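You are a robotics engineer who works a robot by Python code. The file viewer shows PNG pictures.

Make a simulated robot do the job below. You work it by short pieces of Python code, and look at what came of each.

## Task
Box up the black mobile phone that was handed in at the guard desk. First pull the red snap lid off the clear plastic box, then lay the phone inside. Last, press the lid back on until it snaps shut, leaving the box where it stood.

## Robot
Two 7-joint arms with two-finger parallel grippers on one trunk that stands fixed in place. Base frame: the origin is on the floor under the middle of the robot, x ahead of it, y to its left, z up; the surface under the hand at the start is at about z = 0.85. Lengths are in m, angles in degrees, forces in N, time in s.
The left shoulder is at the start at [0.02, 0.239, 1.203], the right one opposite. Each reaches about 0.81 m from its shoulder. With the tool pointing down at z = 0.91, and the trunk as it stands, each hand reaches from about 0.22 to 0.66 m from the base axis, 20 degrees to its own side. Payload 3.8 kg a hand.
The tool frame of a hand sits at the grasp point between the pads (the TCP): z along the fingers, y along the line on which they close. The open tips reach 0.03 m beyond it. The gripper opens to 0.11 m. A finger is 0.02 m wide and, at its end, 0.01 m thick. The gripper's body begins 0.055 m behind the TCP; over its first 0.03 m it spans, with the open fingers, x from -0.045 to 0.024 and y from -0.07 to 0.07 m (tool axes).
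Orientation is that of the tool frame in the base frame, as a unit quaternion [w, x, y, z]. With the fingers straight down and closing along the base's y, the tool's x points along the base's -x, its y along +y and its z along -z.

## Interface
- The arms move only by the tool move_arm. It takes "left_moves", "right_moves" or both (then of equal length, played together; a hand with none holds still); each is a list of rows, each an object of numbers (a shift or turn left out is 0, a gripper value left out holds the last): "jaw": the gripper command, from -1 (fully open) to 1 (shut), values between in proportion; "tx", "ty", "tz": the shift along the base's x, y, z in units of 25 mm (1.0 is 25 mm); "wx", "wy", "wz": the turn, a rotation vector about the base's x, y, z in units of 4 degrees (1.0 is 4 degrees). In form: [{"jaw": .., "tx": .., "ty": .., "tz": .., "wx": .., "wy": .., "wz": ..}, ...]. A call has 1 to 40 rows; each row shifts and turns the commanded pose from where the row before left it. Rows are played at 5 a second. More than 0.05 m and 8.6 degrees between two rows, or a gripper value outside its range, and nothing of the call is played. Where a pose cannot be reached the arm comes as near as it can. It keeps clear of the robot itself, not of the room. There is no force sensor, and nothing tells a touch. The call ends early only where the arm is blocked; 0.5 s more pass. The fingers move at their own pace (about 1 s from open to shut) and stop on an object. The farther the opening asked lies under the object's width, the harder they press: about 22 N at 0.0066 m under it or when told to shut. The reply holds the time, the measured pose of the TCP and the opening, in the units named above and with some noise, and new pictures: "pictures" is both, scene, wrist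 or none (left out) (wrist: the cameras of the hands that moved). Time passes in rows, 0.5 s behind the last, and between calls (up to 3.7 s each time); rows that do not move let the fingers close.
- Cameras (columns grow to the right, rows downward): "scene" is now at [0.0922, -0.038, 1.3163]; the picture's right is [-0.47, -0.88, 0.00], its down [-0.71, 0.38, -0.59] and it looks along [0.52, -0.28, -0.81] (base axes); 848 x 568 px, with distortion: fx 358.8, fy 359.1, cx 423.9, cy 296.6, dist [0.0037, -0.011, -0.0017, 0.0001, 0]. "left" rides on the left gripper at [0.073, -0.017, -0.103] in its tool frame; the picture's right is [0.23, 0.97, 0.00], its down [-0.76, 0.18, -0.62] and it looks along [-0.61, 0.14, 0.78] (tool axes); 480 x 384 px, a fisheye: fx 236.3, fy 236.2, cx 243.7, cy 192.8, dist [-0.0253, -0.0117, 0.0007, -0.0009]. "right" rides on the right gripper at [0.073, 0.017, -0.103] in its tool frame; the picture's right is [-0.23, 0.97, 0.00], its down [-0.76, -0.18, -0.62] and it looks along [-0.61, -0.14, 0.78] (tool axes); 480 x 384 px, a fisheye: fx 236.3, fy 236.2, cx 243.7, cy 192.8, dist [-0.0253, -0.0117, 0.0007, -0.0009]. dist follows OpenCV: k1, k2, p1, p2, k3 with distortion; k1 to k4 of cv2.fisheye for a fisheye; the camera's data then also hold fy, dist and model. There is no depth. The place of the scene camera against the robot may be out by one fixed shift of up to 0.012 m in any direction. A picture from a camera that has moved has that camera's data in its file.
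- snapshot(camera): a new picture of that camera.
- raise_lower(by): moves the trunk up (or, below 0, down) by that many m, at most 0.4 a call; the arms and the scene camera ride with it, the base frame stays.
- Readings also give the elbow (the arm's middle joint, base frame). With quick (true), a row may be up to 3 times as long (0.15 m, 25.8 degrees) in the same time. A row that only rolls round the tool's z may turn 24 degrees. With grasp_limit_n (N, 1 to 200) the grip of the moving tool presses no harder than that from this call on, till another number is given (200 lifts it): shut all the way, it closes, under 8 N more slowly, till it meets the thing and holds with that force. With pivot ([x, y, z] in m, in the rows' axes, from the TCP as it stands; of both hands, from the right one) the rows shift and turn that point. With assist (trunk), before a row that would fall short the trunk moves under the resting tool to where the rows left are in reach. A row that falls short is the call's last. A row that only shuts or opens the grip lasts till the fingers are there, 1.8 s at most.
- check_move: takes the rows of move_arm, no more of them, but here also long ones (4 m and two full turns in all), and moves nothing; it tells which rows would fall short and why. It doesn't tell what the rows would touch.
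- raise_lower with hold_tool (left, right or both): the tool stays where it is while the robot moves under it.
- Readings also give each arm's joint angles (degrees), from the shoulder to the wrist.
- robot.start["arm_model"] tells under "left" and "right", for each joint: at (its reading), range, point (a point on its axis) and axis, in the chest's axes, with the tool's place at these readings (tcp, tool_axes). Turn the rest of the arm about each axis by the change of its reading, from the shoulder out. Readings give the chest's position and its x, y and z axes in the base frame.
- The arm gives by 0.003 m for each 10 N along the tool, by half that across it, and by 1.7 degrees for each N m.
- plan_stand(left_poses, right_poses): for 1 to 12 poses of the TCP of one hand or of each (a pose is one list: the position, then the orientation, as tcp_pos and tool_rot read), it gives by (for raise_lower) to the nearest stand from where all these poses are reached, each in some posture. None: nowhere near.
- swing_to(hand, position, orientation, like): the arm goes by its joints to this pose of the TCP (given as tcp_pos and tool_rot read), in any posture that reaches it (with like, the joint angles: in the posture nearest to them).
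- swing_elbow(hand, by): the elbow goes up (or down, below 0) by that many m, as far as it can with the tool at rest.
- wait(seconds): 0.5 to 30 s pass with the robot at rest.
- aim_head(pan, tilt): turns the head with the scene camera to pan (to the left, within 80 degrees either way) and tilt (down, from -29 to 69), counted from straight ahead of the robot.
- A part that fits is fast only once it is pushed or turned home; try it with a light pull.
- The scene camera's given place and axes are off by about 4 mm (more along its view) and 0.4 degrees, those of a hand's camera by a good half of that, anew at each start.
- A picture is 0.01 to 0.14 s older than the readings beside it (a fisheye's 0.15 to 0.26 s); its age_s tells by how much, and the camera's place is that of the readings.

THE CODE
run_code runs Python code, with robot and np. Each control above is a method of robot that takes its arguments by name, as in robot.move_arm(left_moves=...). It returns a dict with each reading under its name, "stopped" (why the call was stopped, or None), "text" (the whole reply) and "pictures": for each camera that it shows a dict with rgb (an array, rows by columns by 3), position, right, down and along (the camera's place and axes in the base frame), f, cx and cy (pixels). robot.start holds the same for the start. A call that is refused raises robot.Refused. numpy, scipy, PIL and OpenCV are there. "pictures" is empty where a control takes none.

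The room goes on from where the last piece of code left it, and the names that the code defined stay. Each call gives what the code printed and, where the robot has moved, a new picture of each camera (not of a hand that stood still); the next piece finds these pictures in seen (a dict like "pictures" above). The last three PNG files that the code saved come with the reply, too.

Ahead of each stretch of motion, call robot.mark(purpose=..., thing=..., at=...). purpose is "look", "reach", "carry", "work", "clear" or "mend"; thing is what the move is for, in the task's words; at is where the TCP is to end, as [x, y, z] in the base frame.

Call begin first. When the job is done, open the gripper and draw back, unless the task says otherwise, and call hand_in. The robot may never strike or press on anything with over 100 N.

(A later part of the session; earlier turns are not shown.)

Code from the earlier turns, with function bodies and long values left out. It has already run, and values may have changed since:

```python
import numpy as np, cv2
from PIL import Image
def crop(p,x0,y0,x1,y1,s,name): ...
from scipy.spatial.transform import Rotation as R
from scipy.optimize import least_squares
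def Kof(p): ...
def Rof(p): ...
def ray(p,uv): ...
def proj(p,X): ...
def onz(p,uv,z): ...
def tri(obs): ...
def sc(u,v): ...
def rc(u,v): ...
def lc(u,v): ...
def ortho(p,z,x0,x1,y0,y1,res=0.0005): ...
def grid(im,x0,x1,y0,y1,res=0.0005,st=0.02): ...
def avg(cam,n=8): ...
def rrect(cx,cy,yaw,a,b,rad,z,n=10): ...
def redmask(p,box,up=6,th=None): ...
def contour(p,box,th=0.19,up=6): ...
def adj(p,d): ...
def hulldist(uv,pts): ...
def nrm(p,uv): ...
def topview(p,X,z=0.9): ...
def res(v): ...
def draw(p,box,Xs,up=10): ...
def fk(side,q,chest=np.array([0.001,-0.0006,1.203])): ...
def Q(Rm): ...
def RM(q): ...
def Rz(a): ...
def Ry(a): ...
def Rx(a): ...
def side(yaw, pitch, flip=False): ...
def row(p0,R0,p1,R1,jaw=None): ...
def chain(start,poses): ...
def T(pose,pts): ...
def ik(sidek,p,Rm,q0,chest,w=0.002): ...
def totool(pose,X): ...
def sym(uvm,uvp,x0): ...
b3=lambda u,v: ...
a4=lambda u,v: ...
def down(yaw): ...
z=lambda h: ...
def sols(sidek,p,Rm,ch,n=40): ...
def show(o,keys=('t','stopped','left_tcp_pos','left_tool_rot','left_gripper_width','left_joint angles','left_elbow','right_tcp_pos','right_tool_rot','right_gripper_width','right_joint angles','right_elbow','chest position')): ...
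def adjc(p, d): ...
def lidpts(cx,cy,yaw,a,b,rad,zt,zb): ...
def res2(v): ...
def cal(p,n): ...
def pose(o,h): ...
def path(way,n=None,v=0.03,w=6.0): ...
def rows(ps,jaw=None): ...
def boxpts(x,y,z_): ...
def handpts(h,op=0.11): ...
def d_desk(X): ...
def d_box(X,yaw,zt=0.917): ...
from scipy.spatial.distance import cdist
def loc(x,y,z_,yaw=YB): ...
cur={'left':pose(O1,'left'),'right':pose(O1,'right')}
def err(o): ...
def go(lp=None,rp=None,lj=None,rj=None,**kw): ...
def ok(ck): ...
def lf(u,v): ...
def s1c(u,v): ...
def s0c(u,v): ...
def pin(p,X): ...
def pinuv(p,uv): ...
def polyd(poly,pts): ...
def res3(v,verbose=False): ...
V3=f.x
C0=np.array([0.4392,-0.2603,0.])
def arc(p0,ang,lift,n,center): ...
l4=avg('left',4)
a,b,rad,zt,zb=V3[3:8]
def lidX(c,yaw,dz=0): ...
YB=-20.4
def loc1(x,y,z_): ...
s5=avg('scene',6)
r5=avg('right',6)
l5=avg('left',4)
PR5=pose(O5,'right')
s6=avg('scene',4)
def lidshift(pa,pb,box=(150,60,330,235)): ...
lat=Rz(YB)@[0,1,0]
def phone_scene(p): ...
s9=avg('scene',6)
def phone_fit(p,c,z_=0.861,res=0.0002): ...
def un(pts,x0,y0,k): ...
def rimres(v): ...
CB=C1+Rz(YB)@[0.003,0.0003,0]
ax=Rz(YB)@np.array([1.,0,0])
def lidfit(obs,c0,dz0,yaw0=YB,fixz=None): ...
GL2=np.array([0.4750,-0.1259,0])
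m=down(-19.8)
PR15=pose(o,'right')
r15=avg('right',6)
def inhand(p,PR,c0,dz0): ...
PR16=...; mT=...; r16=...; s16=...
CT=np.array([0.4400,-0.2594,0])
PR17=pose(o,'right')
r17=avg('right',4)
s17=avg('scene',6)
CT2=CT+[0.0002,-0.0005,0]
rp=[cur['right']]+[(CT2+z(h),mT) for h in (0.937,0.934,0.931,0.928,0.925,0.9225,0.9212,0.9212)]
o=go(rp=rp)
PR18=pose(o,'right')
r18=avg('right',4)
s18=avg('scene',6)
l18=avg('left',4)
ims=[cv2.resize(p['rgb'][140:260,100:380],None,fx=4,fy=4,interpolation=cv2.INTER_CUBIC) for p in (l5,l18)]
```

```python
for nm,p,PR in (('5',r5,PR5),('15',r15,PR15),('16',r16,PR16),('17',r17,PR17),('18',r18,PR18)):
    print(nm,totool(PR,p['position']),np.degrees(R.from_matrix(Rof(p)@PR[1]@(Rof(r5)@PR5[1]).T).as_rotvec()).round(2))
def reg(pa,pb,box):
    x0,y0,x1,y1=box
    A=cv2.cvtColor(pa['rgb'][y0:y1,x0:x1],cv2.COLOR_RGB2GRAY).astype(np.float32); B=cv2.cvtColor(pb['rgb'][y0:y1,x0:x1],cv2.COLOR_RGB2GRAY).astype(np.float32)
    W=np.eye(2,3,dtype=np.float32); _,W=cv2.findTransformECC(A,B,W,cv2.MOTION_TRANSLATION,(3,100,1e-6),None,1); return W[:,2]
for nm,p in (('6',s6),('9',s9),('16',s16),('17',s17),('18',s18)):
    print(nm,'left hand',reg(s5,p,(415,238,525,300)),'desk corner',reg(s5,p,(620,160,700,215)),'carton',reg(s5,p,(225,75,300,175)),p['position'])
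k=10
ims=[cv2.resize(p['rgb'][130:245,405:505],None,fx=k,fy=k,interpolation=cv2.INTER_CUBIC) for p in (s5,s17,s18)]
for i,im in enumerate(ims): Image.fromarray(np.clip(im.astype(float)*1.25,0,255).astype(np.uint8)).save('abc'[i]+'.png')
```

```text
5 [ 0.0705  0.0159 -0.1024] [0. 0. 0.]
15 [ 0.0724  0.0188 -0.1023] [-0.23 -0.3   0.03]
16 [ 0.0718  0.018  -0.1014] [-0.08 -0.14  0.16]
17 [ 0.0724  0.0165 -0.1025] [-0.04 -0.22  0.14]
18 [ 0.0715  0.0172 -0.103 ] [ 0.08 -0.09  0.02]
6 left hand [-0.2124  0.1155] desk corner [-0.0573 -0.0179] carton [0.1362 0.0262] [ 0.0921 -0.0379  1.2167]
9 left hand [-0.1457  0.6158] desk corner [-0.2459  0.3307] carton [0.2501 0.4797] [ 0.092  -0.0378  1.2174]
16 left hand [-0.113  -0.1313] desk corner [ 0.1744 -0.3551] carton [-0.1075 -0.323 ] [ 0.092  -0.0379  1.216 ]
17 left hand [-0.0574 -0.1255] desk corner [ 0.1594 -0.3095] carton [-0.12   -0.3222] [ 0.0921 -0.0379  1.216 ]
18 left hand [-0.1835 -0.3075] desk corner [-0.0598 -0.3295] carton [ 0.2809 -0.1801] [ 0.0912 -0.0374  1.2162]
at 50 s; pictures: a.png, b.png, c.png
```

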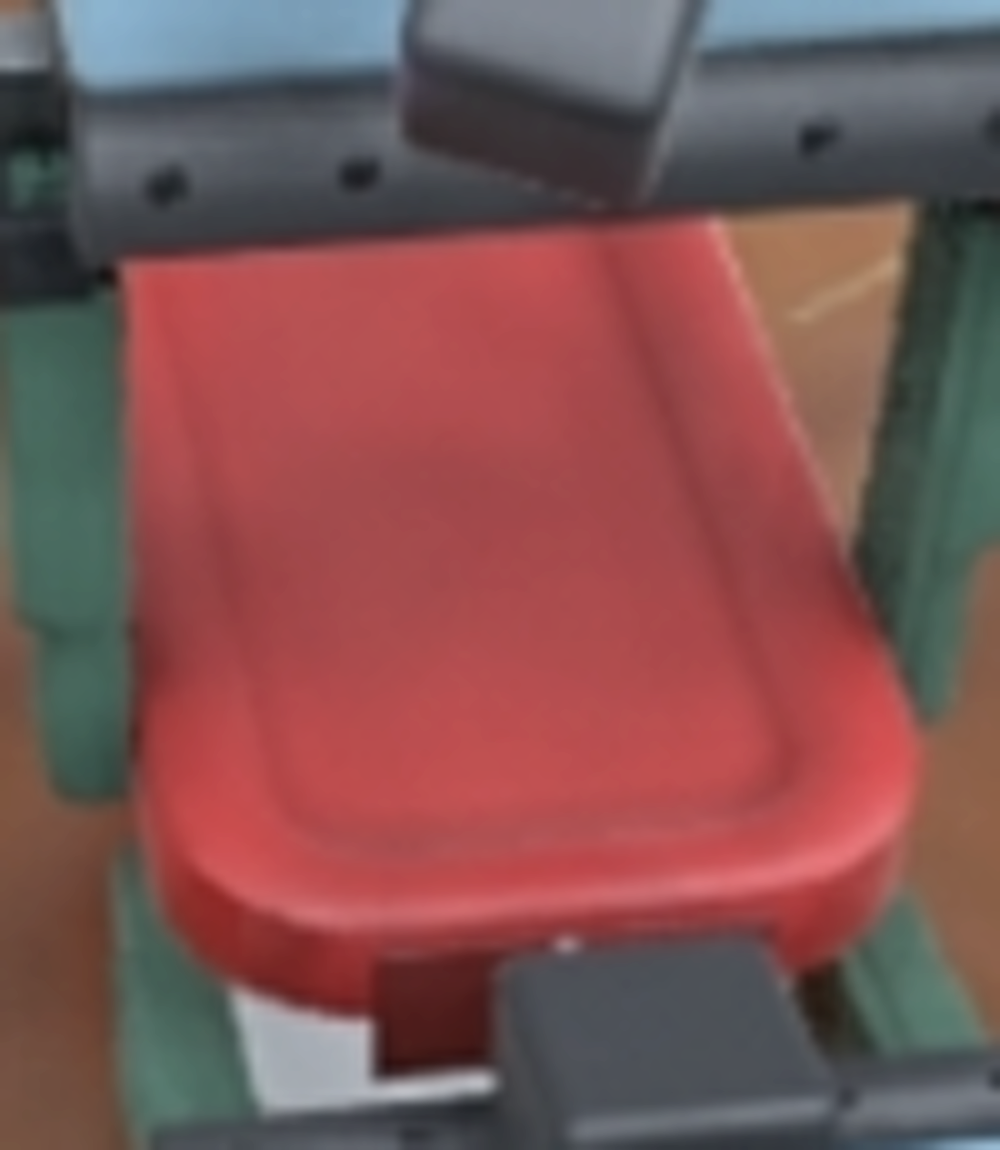

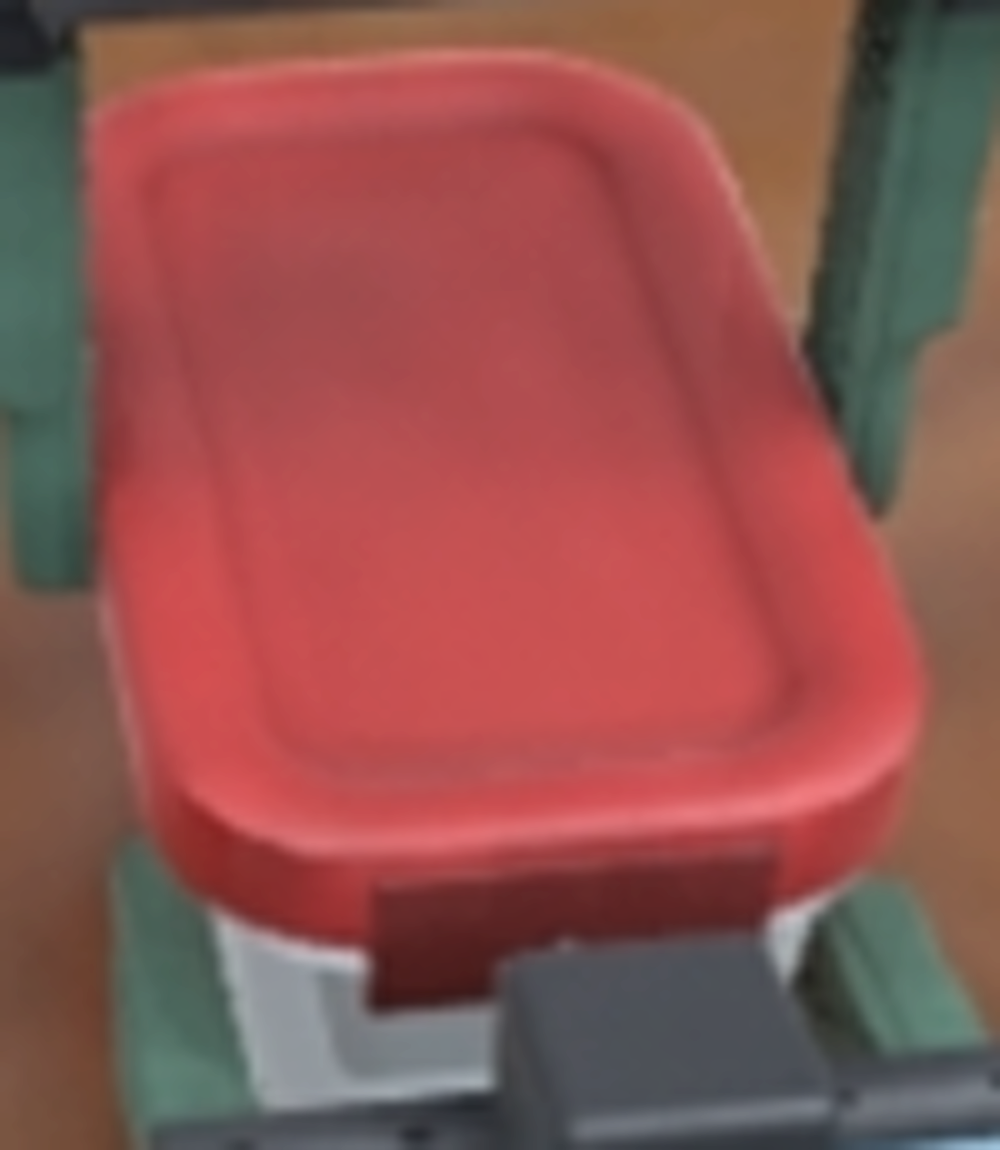

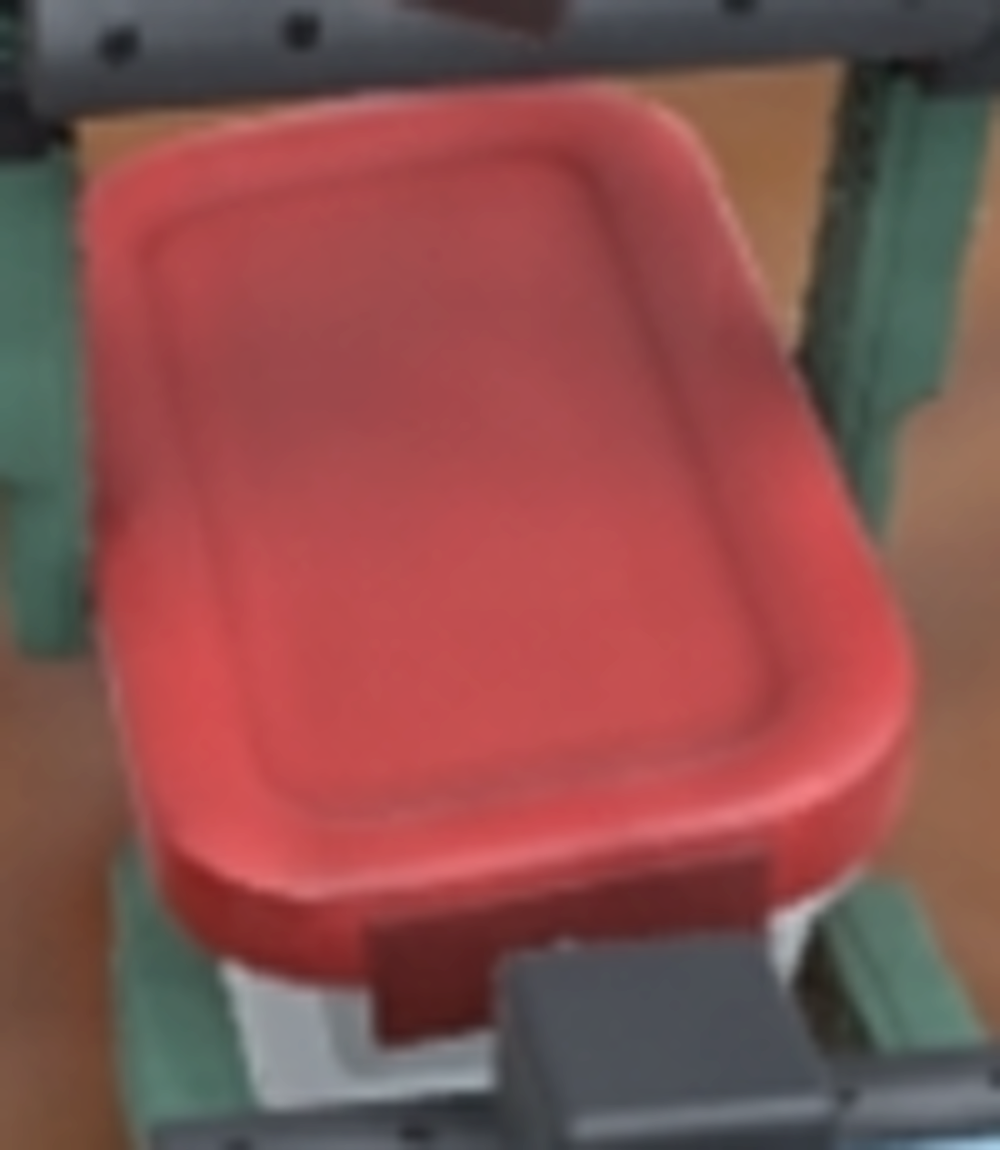

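```python
def sil(p,keep):
    c=contour(p,(405,125,505,245)); q=(c-[405,130]+.5)*10-.5; return c[keep(q[:,0],q[:,1])]
c_5=sil(s5,lambda u,v:((u>700)&(v>240)&(v<540))|((u>850)&(v>740)&(v<900))|((u<360)&(v>790)&(v<1030)))
c_17=sil(s17,lambda u,v:((v<330)&(u>110))|((u>800)&(v>540)&(v<900))|((u<355)&(v>610)&(v<960)))
c_18=sil(s18,lambda u,v:((v<340)&(u>110))|((u>800)&(v>560)&(v<900))|((u<355)&(v>680)&(v<1000)))
fl={5:[(377,958),(782,928),(378,1080)],17:[(371,887),(778,852),(369,1012)],18:[(365,928),(768,852),(381,1047)]}
fx,fw,ft,fb=V3[27:31]
LP=lidpts(0,0,0,a,b,rad,zt-0.9,0.0); FP=np.array([[-fx,fw,ft-.9],[-fx,-fw,ft-.9],[-fx,fw,fb-.9]])
base=cal(s5,'scene')
def lidw(v,X): return loc1(v[0],v[1],0.9+v[2])+X@(Rz(YB+v[3])@Ry(v[4])@Rx(v[5])).T
def fit6(c,f_,shift,prior,sig):
    c=c-shift; 
    def f(v):
        out=[hulldist(proj(base,lidw(v,LP)),c)-v[6]]
        if f_ is not None: out.append((proj(base,lidw(v,FP))-(un(f_,405,130,10)-shift)).ravel()*2)
        out.append((v-prior)/sig*0.3*3); return np.concatenate(out)
    o=least_squares(f,prior,x_scale=[.001]*3+[1]*4); return o.x*[1000,1000,1000,1,1,1,1],np.std(o.fun[:len(c)]).round(2)
print('seated',fit6(c_5,fl[5],np.zeros(2),np.array([0,0,0,0,0,0,.6]),np.array([.01,.01,.0001,1,.02,.02,.1])))
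print('hover ',fit6(c_17,fl[17],np.array([0,-.25]),np.array([0,0,.0095,0,0,0,.6]),np.array([.01,.01,.0003,1,.2,.2,.1])))
print('press ',fit6(c_18,fl[18],np.array([0,-.25]),np.array([0,0,.005,0,0,-4,.6]),np.array([.001,.01,.01,1,3,5,.1])))
c_6=contour(s6,(400,110,510,230)); q=(c_6-[390,110]+.5)*6-.5; c_6=c_6[((q[:,0]>520)&(q[:,1]>115)&(q[:,1]<330))|((q[:,0]>600)&(q[:,1]>450)&(q[:,1]<590))|((q[:,0]<310)&(q[:,1]>500))]
print('pulled',fit6(c_6,None,np.array([0,0]),np.array([0,0,.031,0,0,0,.6]),np.array([.01,.01,.0003,1,.2,.2,.1])))
```

```text
seated (array([ 1.5438, -0.235 , -0.0055,  0.6821, -0.0001,  0.0015,  0.4646]), np.float64(0.3))
hover  (array([2.0535, 0.0302, 9.3202, 0.3165, 0.5975, 0.1709, 0.4448]), np.float64(0.29))
press  (array([ 0.903 ,  0.1418,  5.1805,  0.3754,  2.1959, -6.0599,  0.4716]), np.float64(0.27))
pulled (array([-0.3985,  0.2625, 30.9277,  1.2544, -0.0139,  0.0695,  0.4987]), np.float64(0.25))
at 50 s; pictures: none, as the robot has not moved
```

```python
CT3=CT2-0.0012*ax-0.0019*lat; mT3=down(YB+0.7)
rp=[cur['right'],(CT2+z(0.926),mT),(CT2+z(0.9300),mT),(CT2+z(0.9305),mT),((CT2+CT3)/2+z(0.9305),down(YB+0.45)),(CT3+z(0.9305),mT3),(CT3+z(0.9305),mT3)]
robot.mark(purpose='mend',thing='red snap lid (one corner caught on the rim)',at=[float(a_) for a_ in CT3+z(0.921)])
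o=go(rp=rp); O19=o
s19=avg('scene',8)
def lidpose(p,prior,sig):
    sh=(reg(s5,p,(620,160,700,215))+reg(s5,p,(225,75,300,175)))/2
    c=sil(p,lambda u,v:((v<340)&(u>125))|((u>800)&(v>600)&(v<900))|((u<355)&(v>720)&(v<1030)))
    return fit6(c,None,sh,np.array(prior),np.array(sig)),sh
print('before',lidpose(s18,[0.001,0,.005,0,0,-4,.5],[.001,.01,.01,1,3,5,.05]))
print('now   ',lidpose(s19,[0.001,0,.005,0,0,-4,.5],[.001,.01,.01,1,3,5,.05]))
ims=[cv2.resize(p['rgb'][130:250,400:515],None,fx=7,fy=7,interpolation=cv2.INTER_CUBIC) for p in (s18,s19)]
Image.fromarray(np.hstack(ims)).save('a.png')
```

```text
left pos [ 0.3881 -0.2423  0.8755] err mm [-0.  -1.3  0.5] deg [ 0.35 -0.33 -0.17] w 0.0778 q [63.7, -18.6, -105.8, 85.0, -14.9, -87.0, 97.4]
right pos [ 0.4388 -0.2608  0.931 ] err mm [0.4 0.5 0.5] deg [ 0.27  0.19 -0.58] w 0.0976 q [108.6, 51.7, -111.0, 106.4, -80.5, 80.9, -108.0]
t 51.8 stopped None chest [0.0003, 0.0008, 1.1018]
before ((array([ 1.1662,  0.3254,  5.1493,  0.6807,  2.3476, -6.261 ,  0.4913]), np.float64(0.24)), array([ 0.1106, -0.2548], dtype=float32))
now    ((array([ 0.374 , -1.88  ,  5.0398,  0.2727,  2.3076, -5.5259,  0.5082]), np.float64(0.23)), array([ 0.1285, -1.0031], dtype=float32))
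at 52 s; pictures: scene, a.png
```

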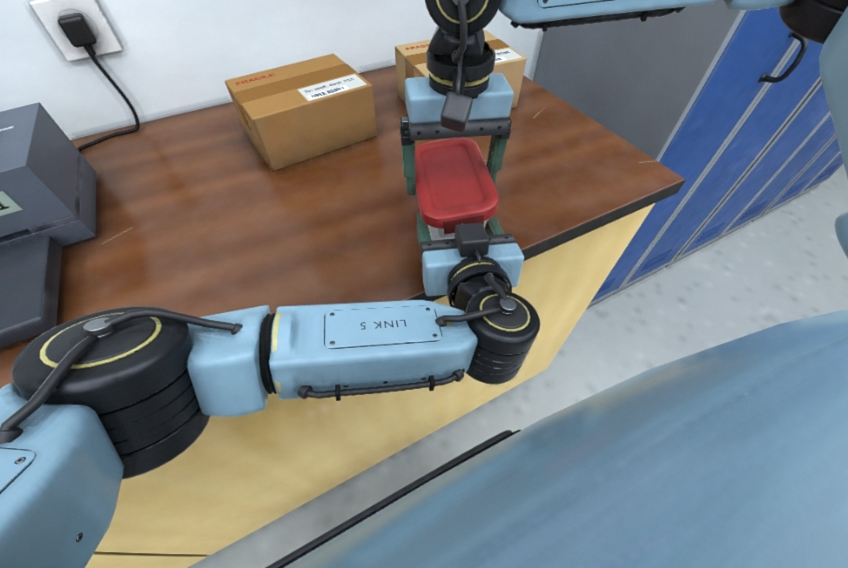

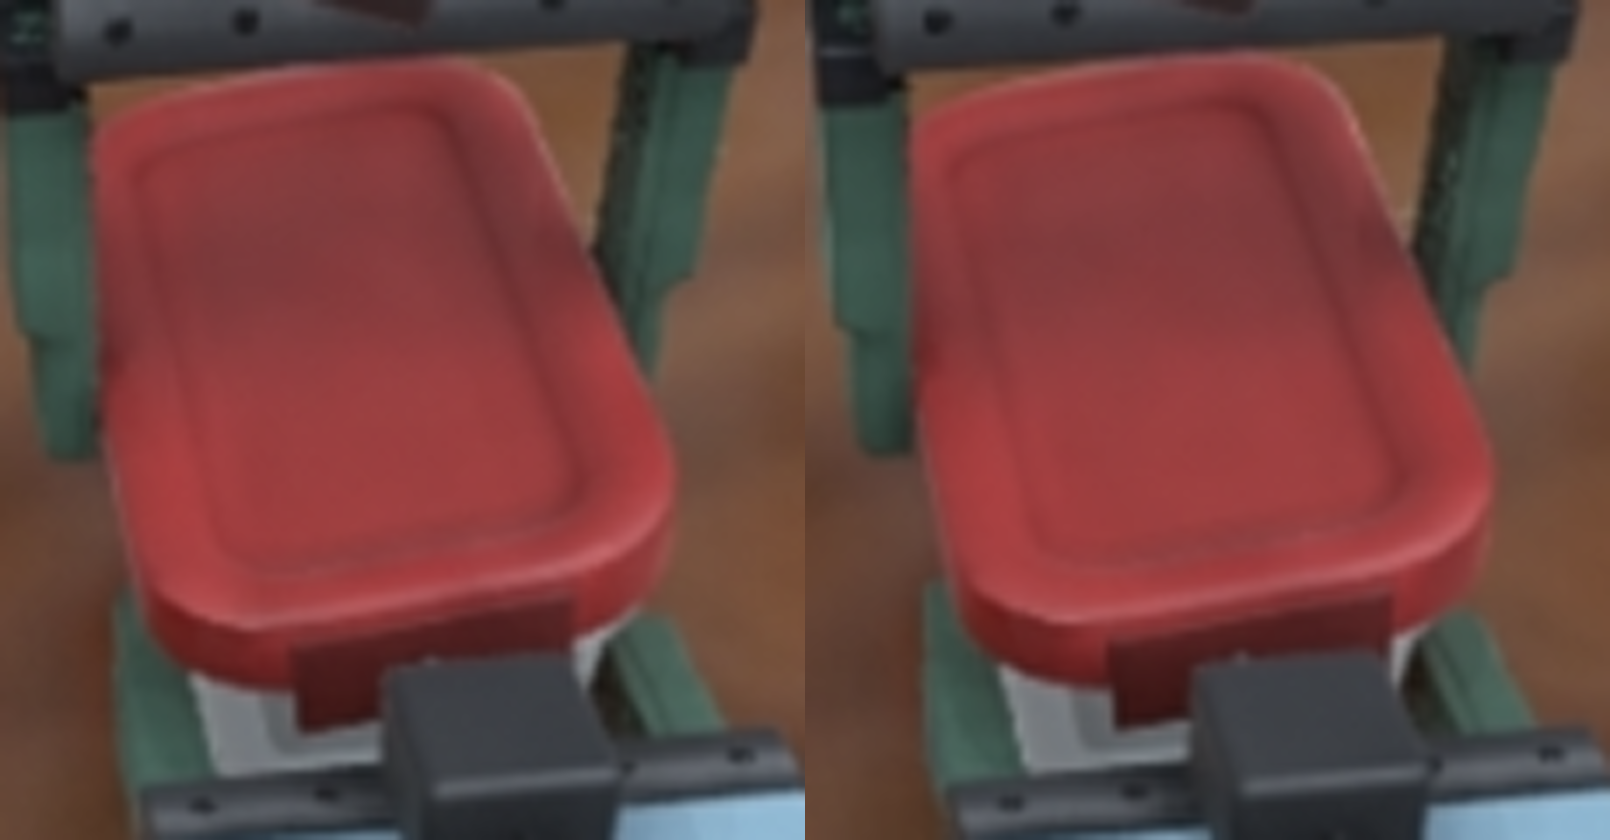

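```python
rp=[cur['right']]+[(CT3+z(h),mT3) for h in (0.928,0.925,0.922,0.919,0.916,0.9135,0.912,0.912)]
robot.mark(purpose='work',thing='red snap lid (press it home)',at=[float(a_) for a_ in CT3+z(0.921)])
o=go(rp=rp); O20=o
s20=avg('scene',8); r20=avg('right',4); l20=avg('left',4)
print('now   ',lidpose(s20,[0.001,0,.002,0,0,-1,.5],[.001,.01,.01,1,3,5,.05]))
ims=[cv2.resize(p['rgb'][130:250,400:515],None,fx=7,fy=7,interpolation=cv2.INTER_CUBIC) for p in (s5,s20)]
Image.fromarray(np.hstack(ims)).save('a.png')
```

```text
left pos [ 0.3881 -0.242   0.8754] err mm [-0.  -1.   0.4] deg [ 0.18 -0.39 -0.14] w 0.0778 q [63.6, -18.6, -105.7, 84.8, -14.9, -86.8, 97.6]
right pos [ 0.4374 -0.2598  0.9214] err mm [-1.   1.5  9.4] deg [ 0.88 -0.27 -0.22] w 0.0973 q [107.2, 52.2, -111.0, 106.5, -81.6, 79.3, -108.3]
t 53.5 stopped None chest [-0.0016, 0.0005, 1.1012]
now    ((array([ 0.3457, -1.6581, -2.145 , -0.2722,  2.649 , -1.2608,  0.5116]), np.float64(0.63)), array([ 0.0742, -0.7942], dtype=float32))
at 54 s; pictures: scene, right, a.png
```

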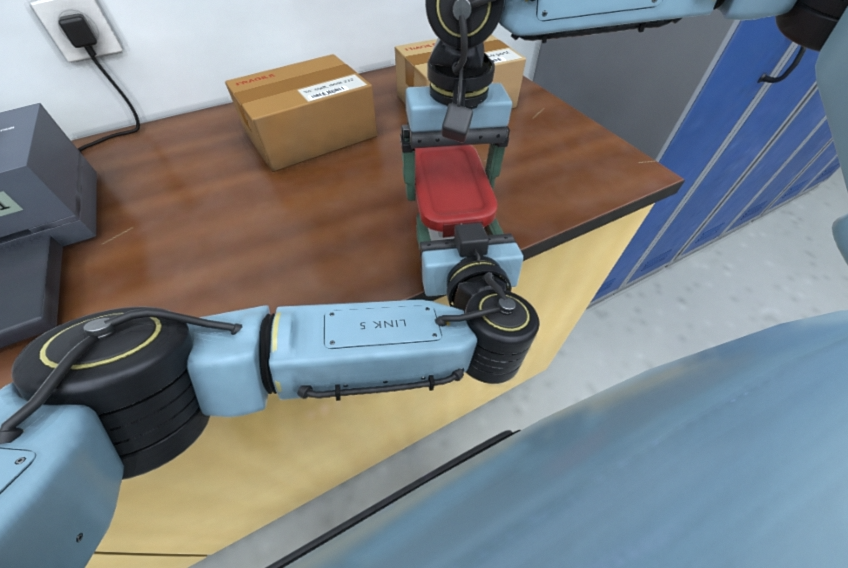

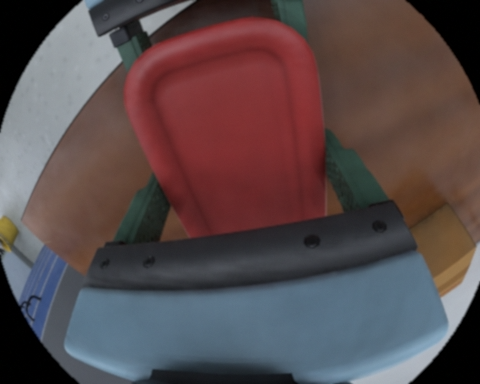

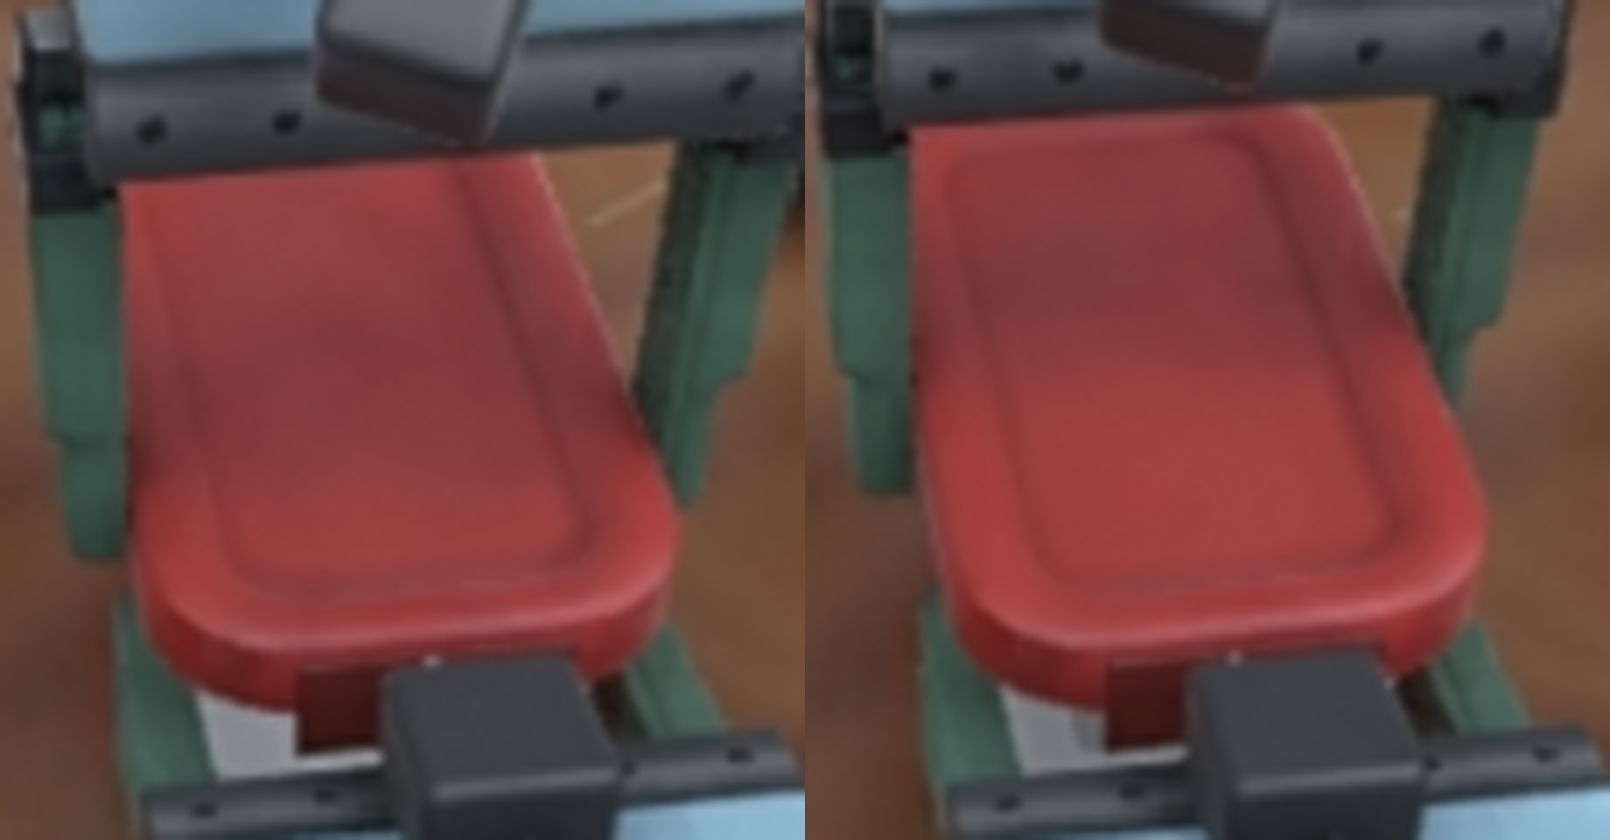

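```python
def lidpose2(p,prior,sig,vmin=240):
    sh=(reg(s5,p,(620,160,700,215))+reg(s5,p,(225,75,300,175)))/2
    c=sil(p,lambda u,v:((u>690)&(v>vmin)&(v<400))|((u>800)&(v>720)&(v<900))|((u<355)&(v>790)&(v<1030)))
    return fit6(c,None,sh,np.array(prior),np.array(sig)),sh
for nm,p in (('seated',s5),('now',s20)): print(nm,lidpose2(p,[0.001,0,.0,0,0,0,.5],[.0005,.01,.01,1,.5,5,.05]))
ims=[cv2.resize(p['rgb'][140:260,100:380],None,fx=4,fy=4,interpolation=cv2.INTER_CUBIC) for p in (l5,l20)]
Image.fromarray(np.clip(np.vstack(ims).astype(float)*1.8,0,255).astype(np.uint8)).save('b.png')
sh=reg(s5,s20,(415,238,525,300)); print(sh)
A=cv2.resize(s5['rgb'][130:250,400:515],None,fx=9,fy=9,interpolation=cv2.INTER_CUBIC)
Bm=cv2.warpAffine(s20['rgb'],np.float32([[1,0,-sh[0]],[0,1,-sh[1]]]),(848,568),flags=cv2.INTER_CUBIC)
B=cv2.resize(Bm[130:250,400:515],None,fx=9,fy=9,interpolation=cv2.INTER_CUBIC)
fa=redmask(s5,(400,130,515,250),9); m=(fa>0.19).astype(np.uint8); cc,_=cv2.findContours(m,cv2.RETR_EXTERNAL,cv2.CHAIN_APPROX_NONE)
cv2.drawContours(B,cc,-1,(0,255,0),1); fb_=redmask({'rgb':Bm},(400,130,515,250),9); cc,_=cv2.findContours((fb_>0.19).astype(np.uint8),cv2.RETR_EXTERNAL,cv2.CHAIN_APPROX_NONE); cv2.drawContours(B,cc,-1,(0,200,255),1)
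Image.fromarray(B).save('a.png')
```

```text
seated ((array([ 1.1239,  0.2054,  1.0974,  1.0372,  0.0303, -0.0625,  0.4895]), np.float64(0.3)), array([0., 0.], dtype=float32))
now ((array([ 1.0171, -0.103 ,  0.5082,  1.3534,  0.0978, -0.7192,  0.499 ]), np.float64(0.22)), array([ 0.0742, -0.7942], dtype=float32))
[-0.1315 -0.6424]
at 54 s; pictures: b.png, a.png
```

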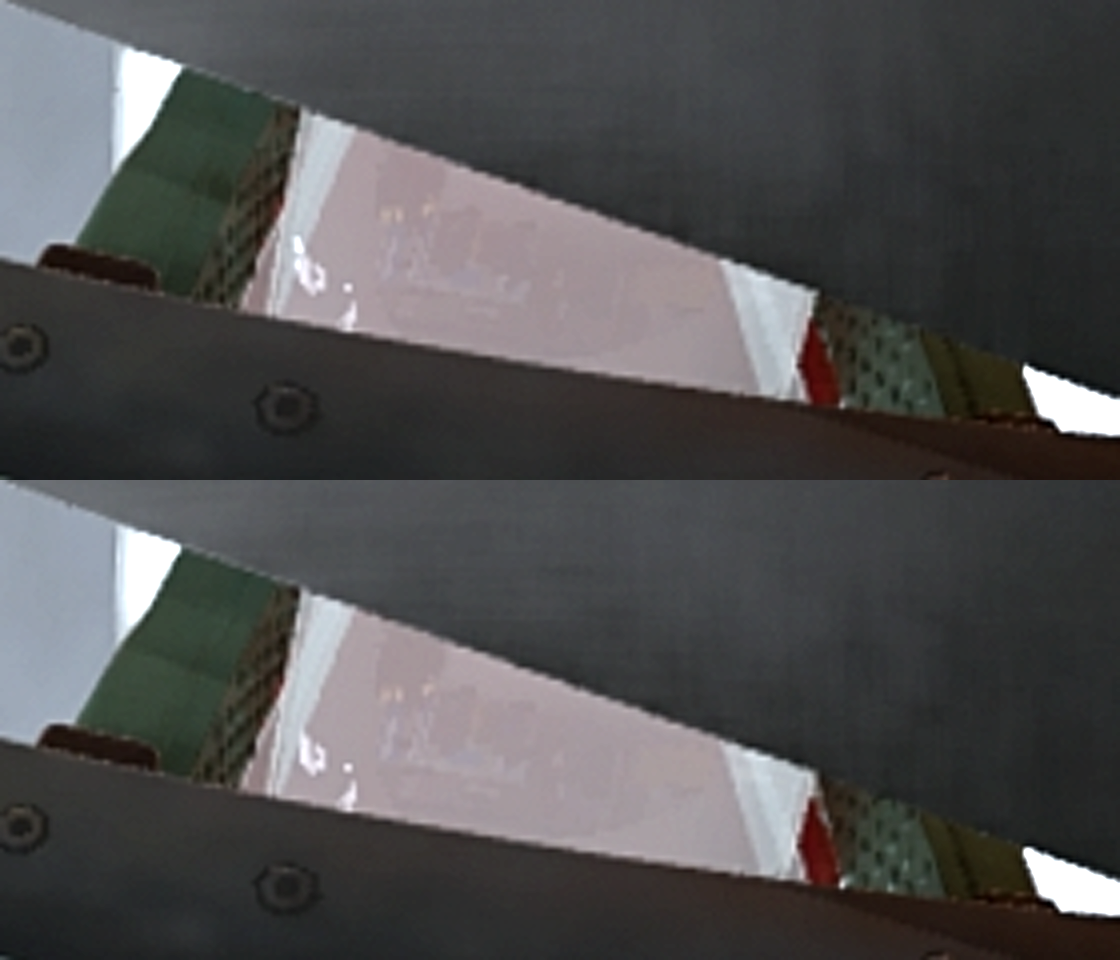

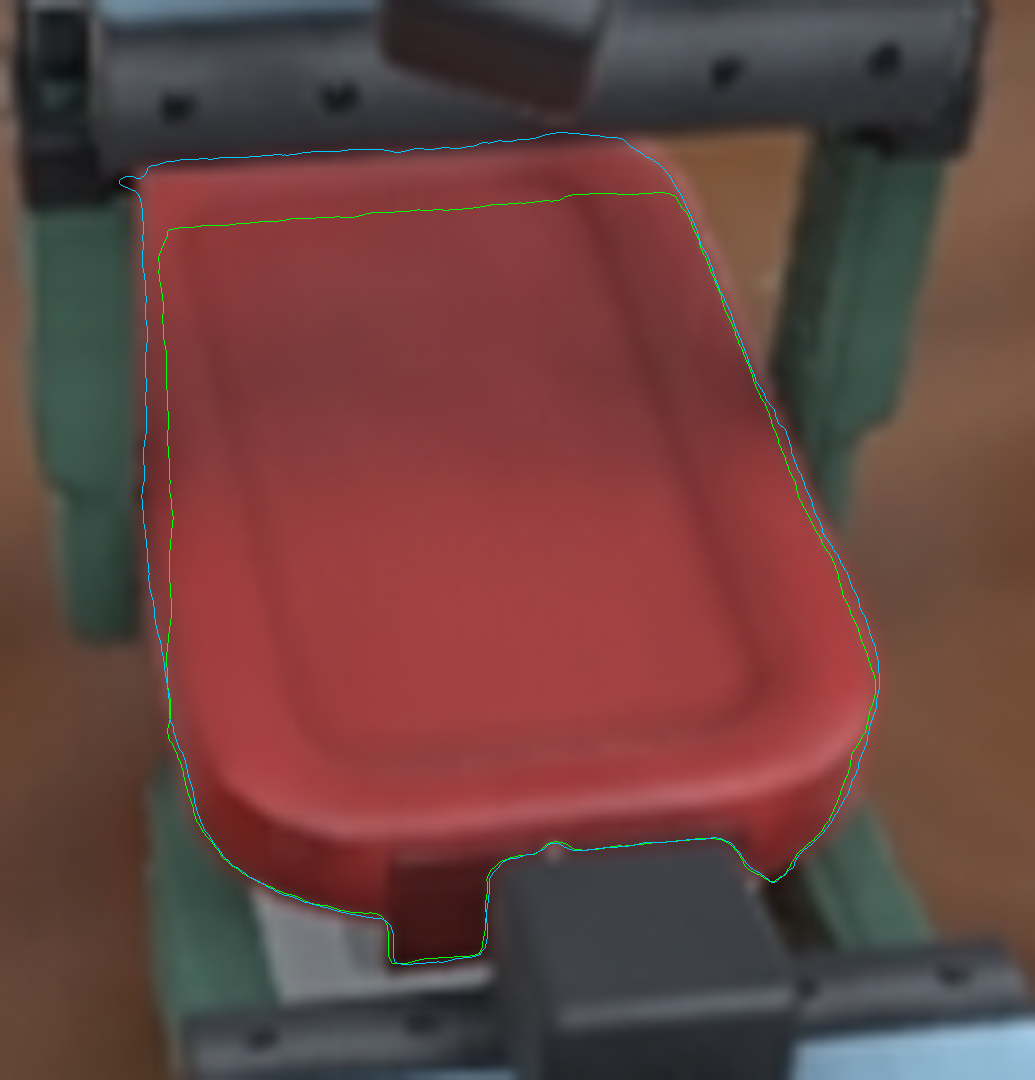

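```python
CT4=CT3+0.0006*lat
rp=[cur['right']]+[(CT4+z(h),mT3) for h in (0.910,0.9085,0.9075,0.9075)]
robot.mark(purpose='work',thing='red snap lid (press it home)',at=[float(a_) for a_ in CT4+z(0.920)])
o=go(rp=rp); O21=o
s21=avg('scene',6); print(lidpose2(s21,[0.001,0,.0,0,0,0,.5],[.0005,.01,.01,1,.5,5,.05]))
zs=o['right_tcp_pos'][2]
CT5=CT4+0.0005*lat+0.0006*ax
rp=[cur['right'],(CT4+z((zs+0.9075)/2),mT3),(CT5+z(zs-0.001),mT3),(CT5+z(zs),mT3)]
o=go(rp=rp); O22=o
s22=avg('scene',6); print(lidpose2(s22,[0.001,0,.0,0,0,0,.5],[.0005,.01,.01,1,.5,5,.05]))
ims=[cv2.resize(p['rgb'][130:250,400:515],None,fx=7,fy=7,interpolation=cv2.INTER_CUBIC) for p in (s5,s22)]
Image.fromarray(np.hstack(ims)).save('a.png')
```

```text
left pos [ 0.3882 -0.2418  0.8753] err mm [ 0.1 -0.8  0.3] deg [ 0.18 -0.39 -0.14] w 0.0778 q [63.6, -18.6, -105.7, 84.8, -14.9, -86.8, 97.6]
right pos [ 0.4374 -0.2595  0.9213] err mm [-1.2  1.2 13.8] deg [ 0.86 -0.38 -0.22] w 0.0973 q [107.1, 52.1, -110.9, 106.5, -81.7, 79.3, -108.3]
t 54.4 stopped None chest [-0.002, 0.0007, 1.1012]
((array([ 1.1246,  0.2701,  0.4223,  1.3356,  0.0408, -0.1764,  0.4886]), np.float64(0.26)), array([ 0.1089, -0.782 ], dtype=float32))
left pos [ 0.3892 -0.2417  0.8767] err mm [ 1.1 -0.7  1.7] deg [-0.02 -0.19 -0.04] w 0.0778 q [63.6, -18.5, -105.6, 85.1, -14.9, -87.0, 97.7]
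right pos [ 0.4375 -0.2599  0.9216] err mm [-1.9  0.5  0.3] deg [ 0.56 -0.1  -0.22] w 0.0973 q [107.2, 52.0, -110.7, 106.6, -81.7, 79.8, -108.1]
t 55.1 stopped None chest [-0.0001, 0.0014, 1.1012]
((array([ 0.9899, -0.1151,  0.2951,  1.3043,  0.1221, -0.7542,  0.5008]), np.float64(0.29)), array([ 0.1649, -1.0197], dtype=float32))
at 55 s; pictures: scene, a.png
```

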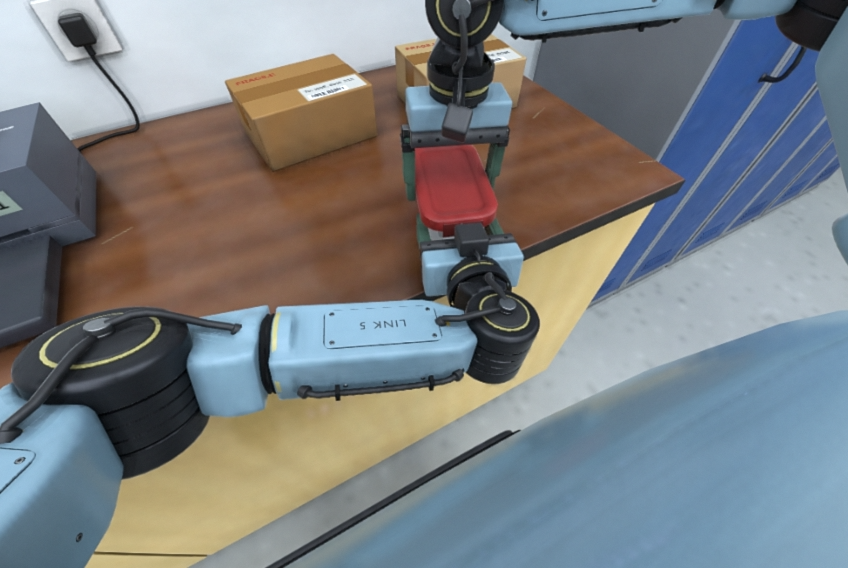

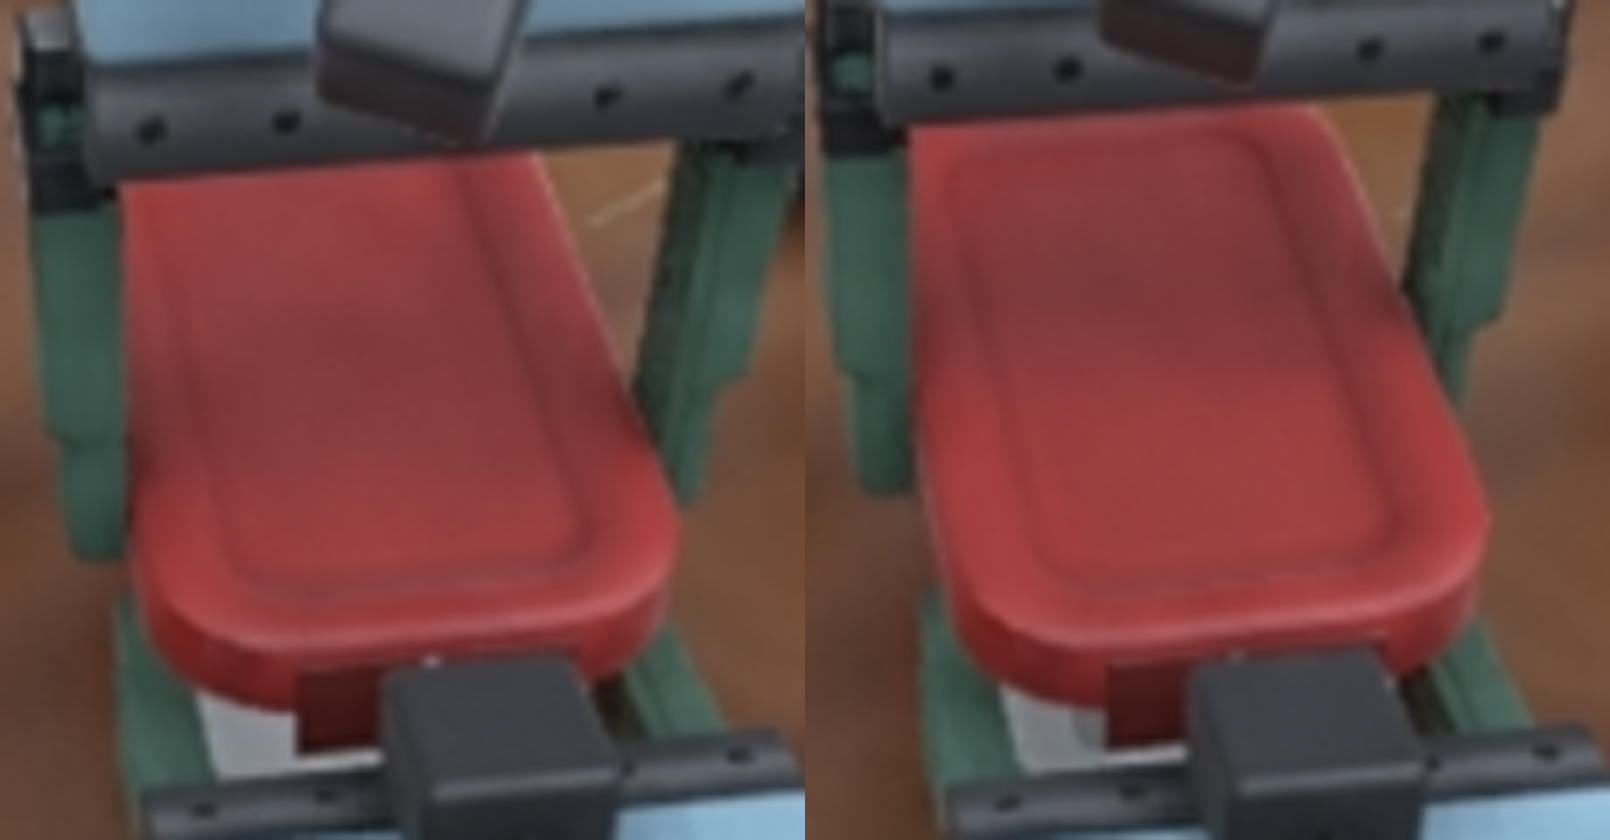

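```python
pl,ml=cur['left']; LB=pl-0.074*ml[:,2]+z(0.001)
lp=path([cur['left'],(LB,ml)],n=6)
ck=robot.check_move(left_moves=rows(lp)); print(ck['text'])
if ok(ck):
    robot.mark(purpose='clear',thing='clear plastic box',at=[float(a_) for a_ in LB])
    o=go(lp=[cur['left']]+lp,lj=-1); O23=o
    s23=avg('scene',6); l23=avg('left',6)
    p0,m0=cur['right']
    robot.mark(purpose='work',thing='red snap lid (light pull to check that it holds)',at=[float(a_) for a_ in p0+z(0.006)])
    o=go(rp=[cur['right']]+[(p0+z(h),m0) for h in (0.0015,0.004,0.006,0.006)]); O24=o
    s24=avg('scene',6); l24=avg('left',6)
    Image.fromarray(np.hstack([cv2.resize(p['rgb'][135:260,400:515],None,fx=7,fy=7,interpolation=cv2.INTER_CUBIC) for p in (s23,s24)])).save('a.png')
    Image.fromarray(np.hstack([cv2.resize(p['rgb'][100:215,160:305],None,fx=4,fy=4,interpolation=cv2.INTER_CUBIC)[::-1,::-1] for p in (l4,l23,l24)])).save('b.png')
```

```text
every row is in reach
left pos [ 0.3212 -0.2157  0.888 ] err mm [ 1.4 -0.1 -0.8] deg [0.09 0.37 0.11] w 0.1096 q [56.4, -16.1, -104.4, 99.1, -22.0, -98.6, 90.0]
right pos [ 0.4387 -0.2599  0.9212] err mm [-0.7  0.5 -0.1] deg [ 0.23 -0.04 -0.22] w 0.0973 q [107.1, 51.7, -110.8, 106.3, -81.7, 80.0, -108.2]
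t 57.4 stopped None chest [0.0001, -0.0002, 1.103]
left pos [ 0.3214 -0.2156  0.8882] err mm [ 1.6 -0.  -0.6] deg [ 0.14  0.36 -0.29] w 0.1096 q [56.5, -16.1, -104.4, 99.2, -22.0, -98.6, 90.1]
right pos [ 0.4376 -0.2607  0.927 ] err mm [-1.8 -0.3 -0.3] deg [-0.19  0.26 -0.22] w 0.0973 q [107.6, 51.6, -110.5, 106.3, -81.2, 81.0, -108.1]
t 58.4 stopped None chest [0.0004, -0.0004, 1.1029]
at 58 s; pictures: scene, right, left, a.png, b.png
```

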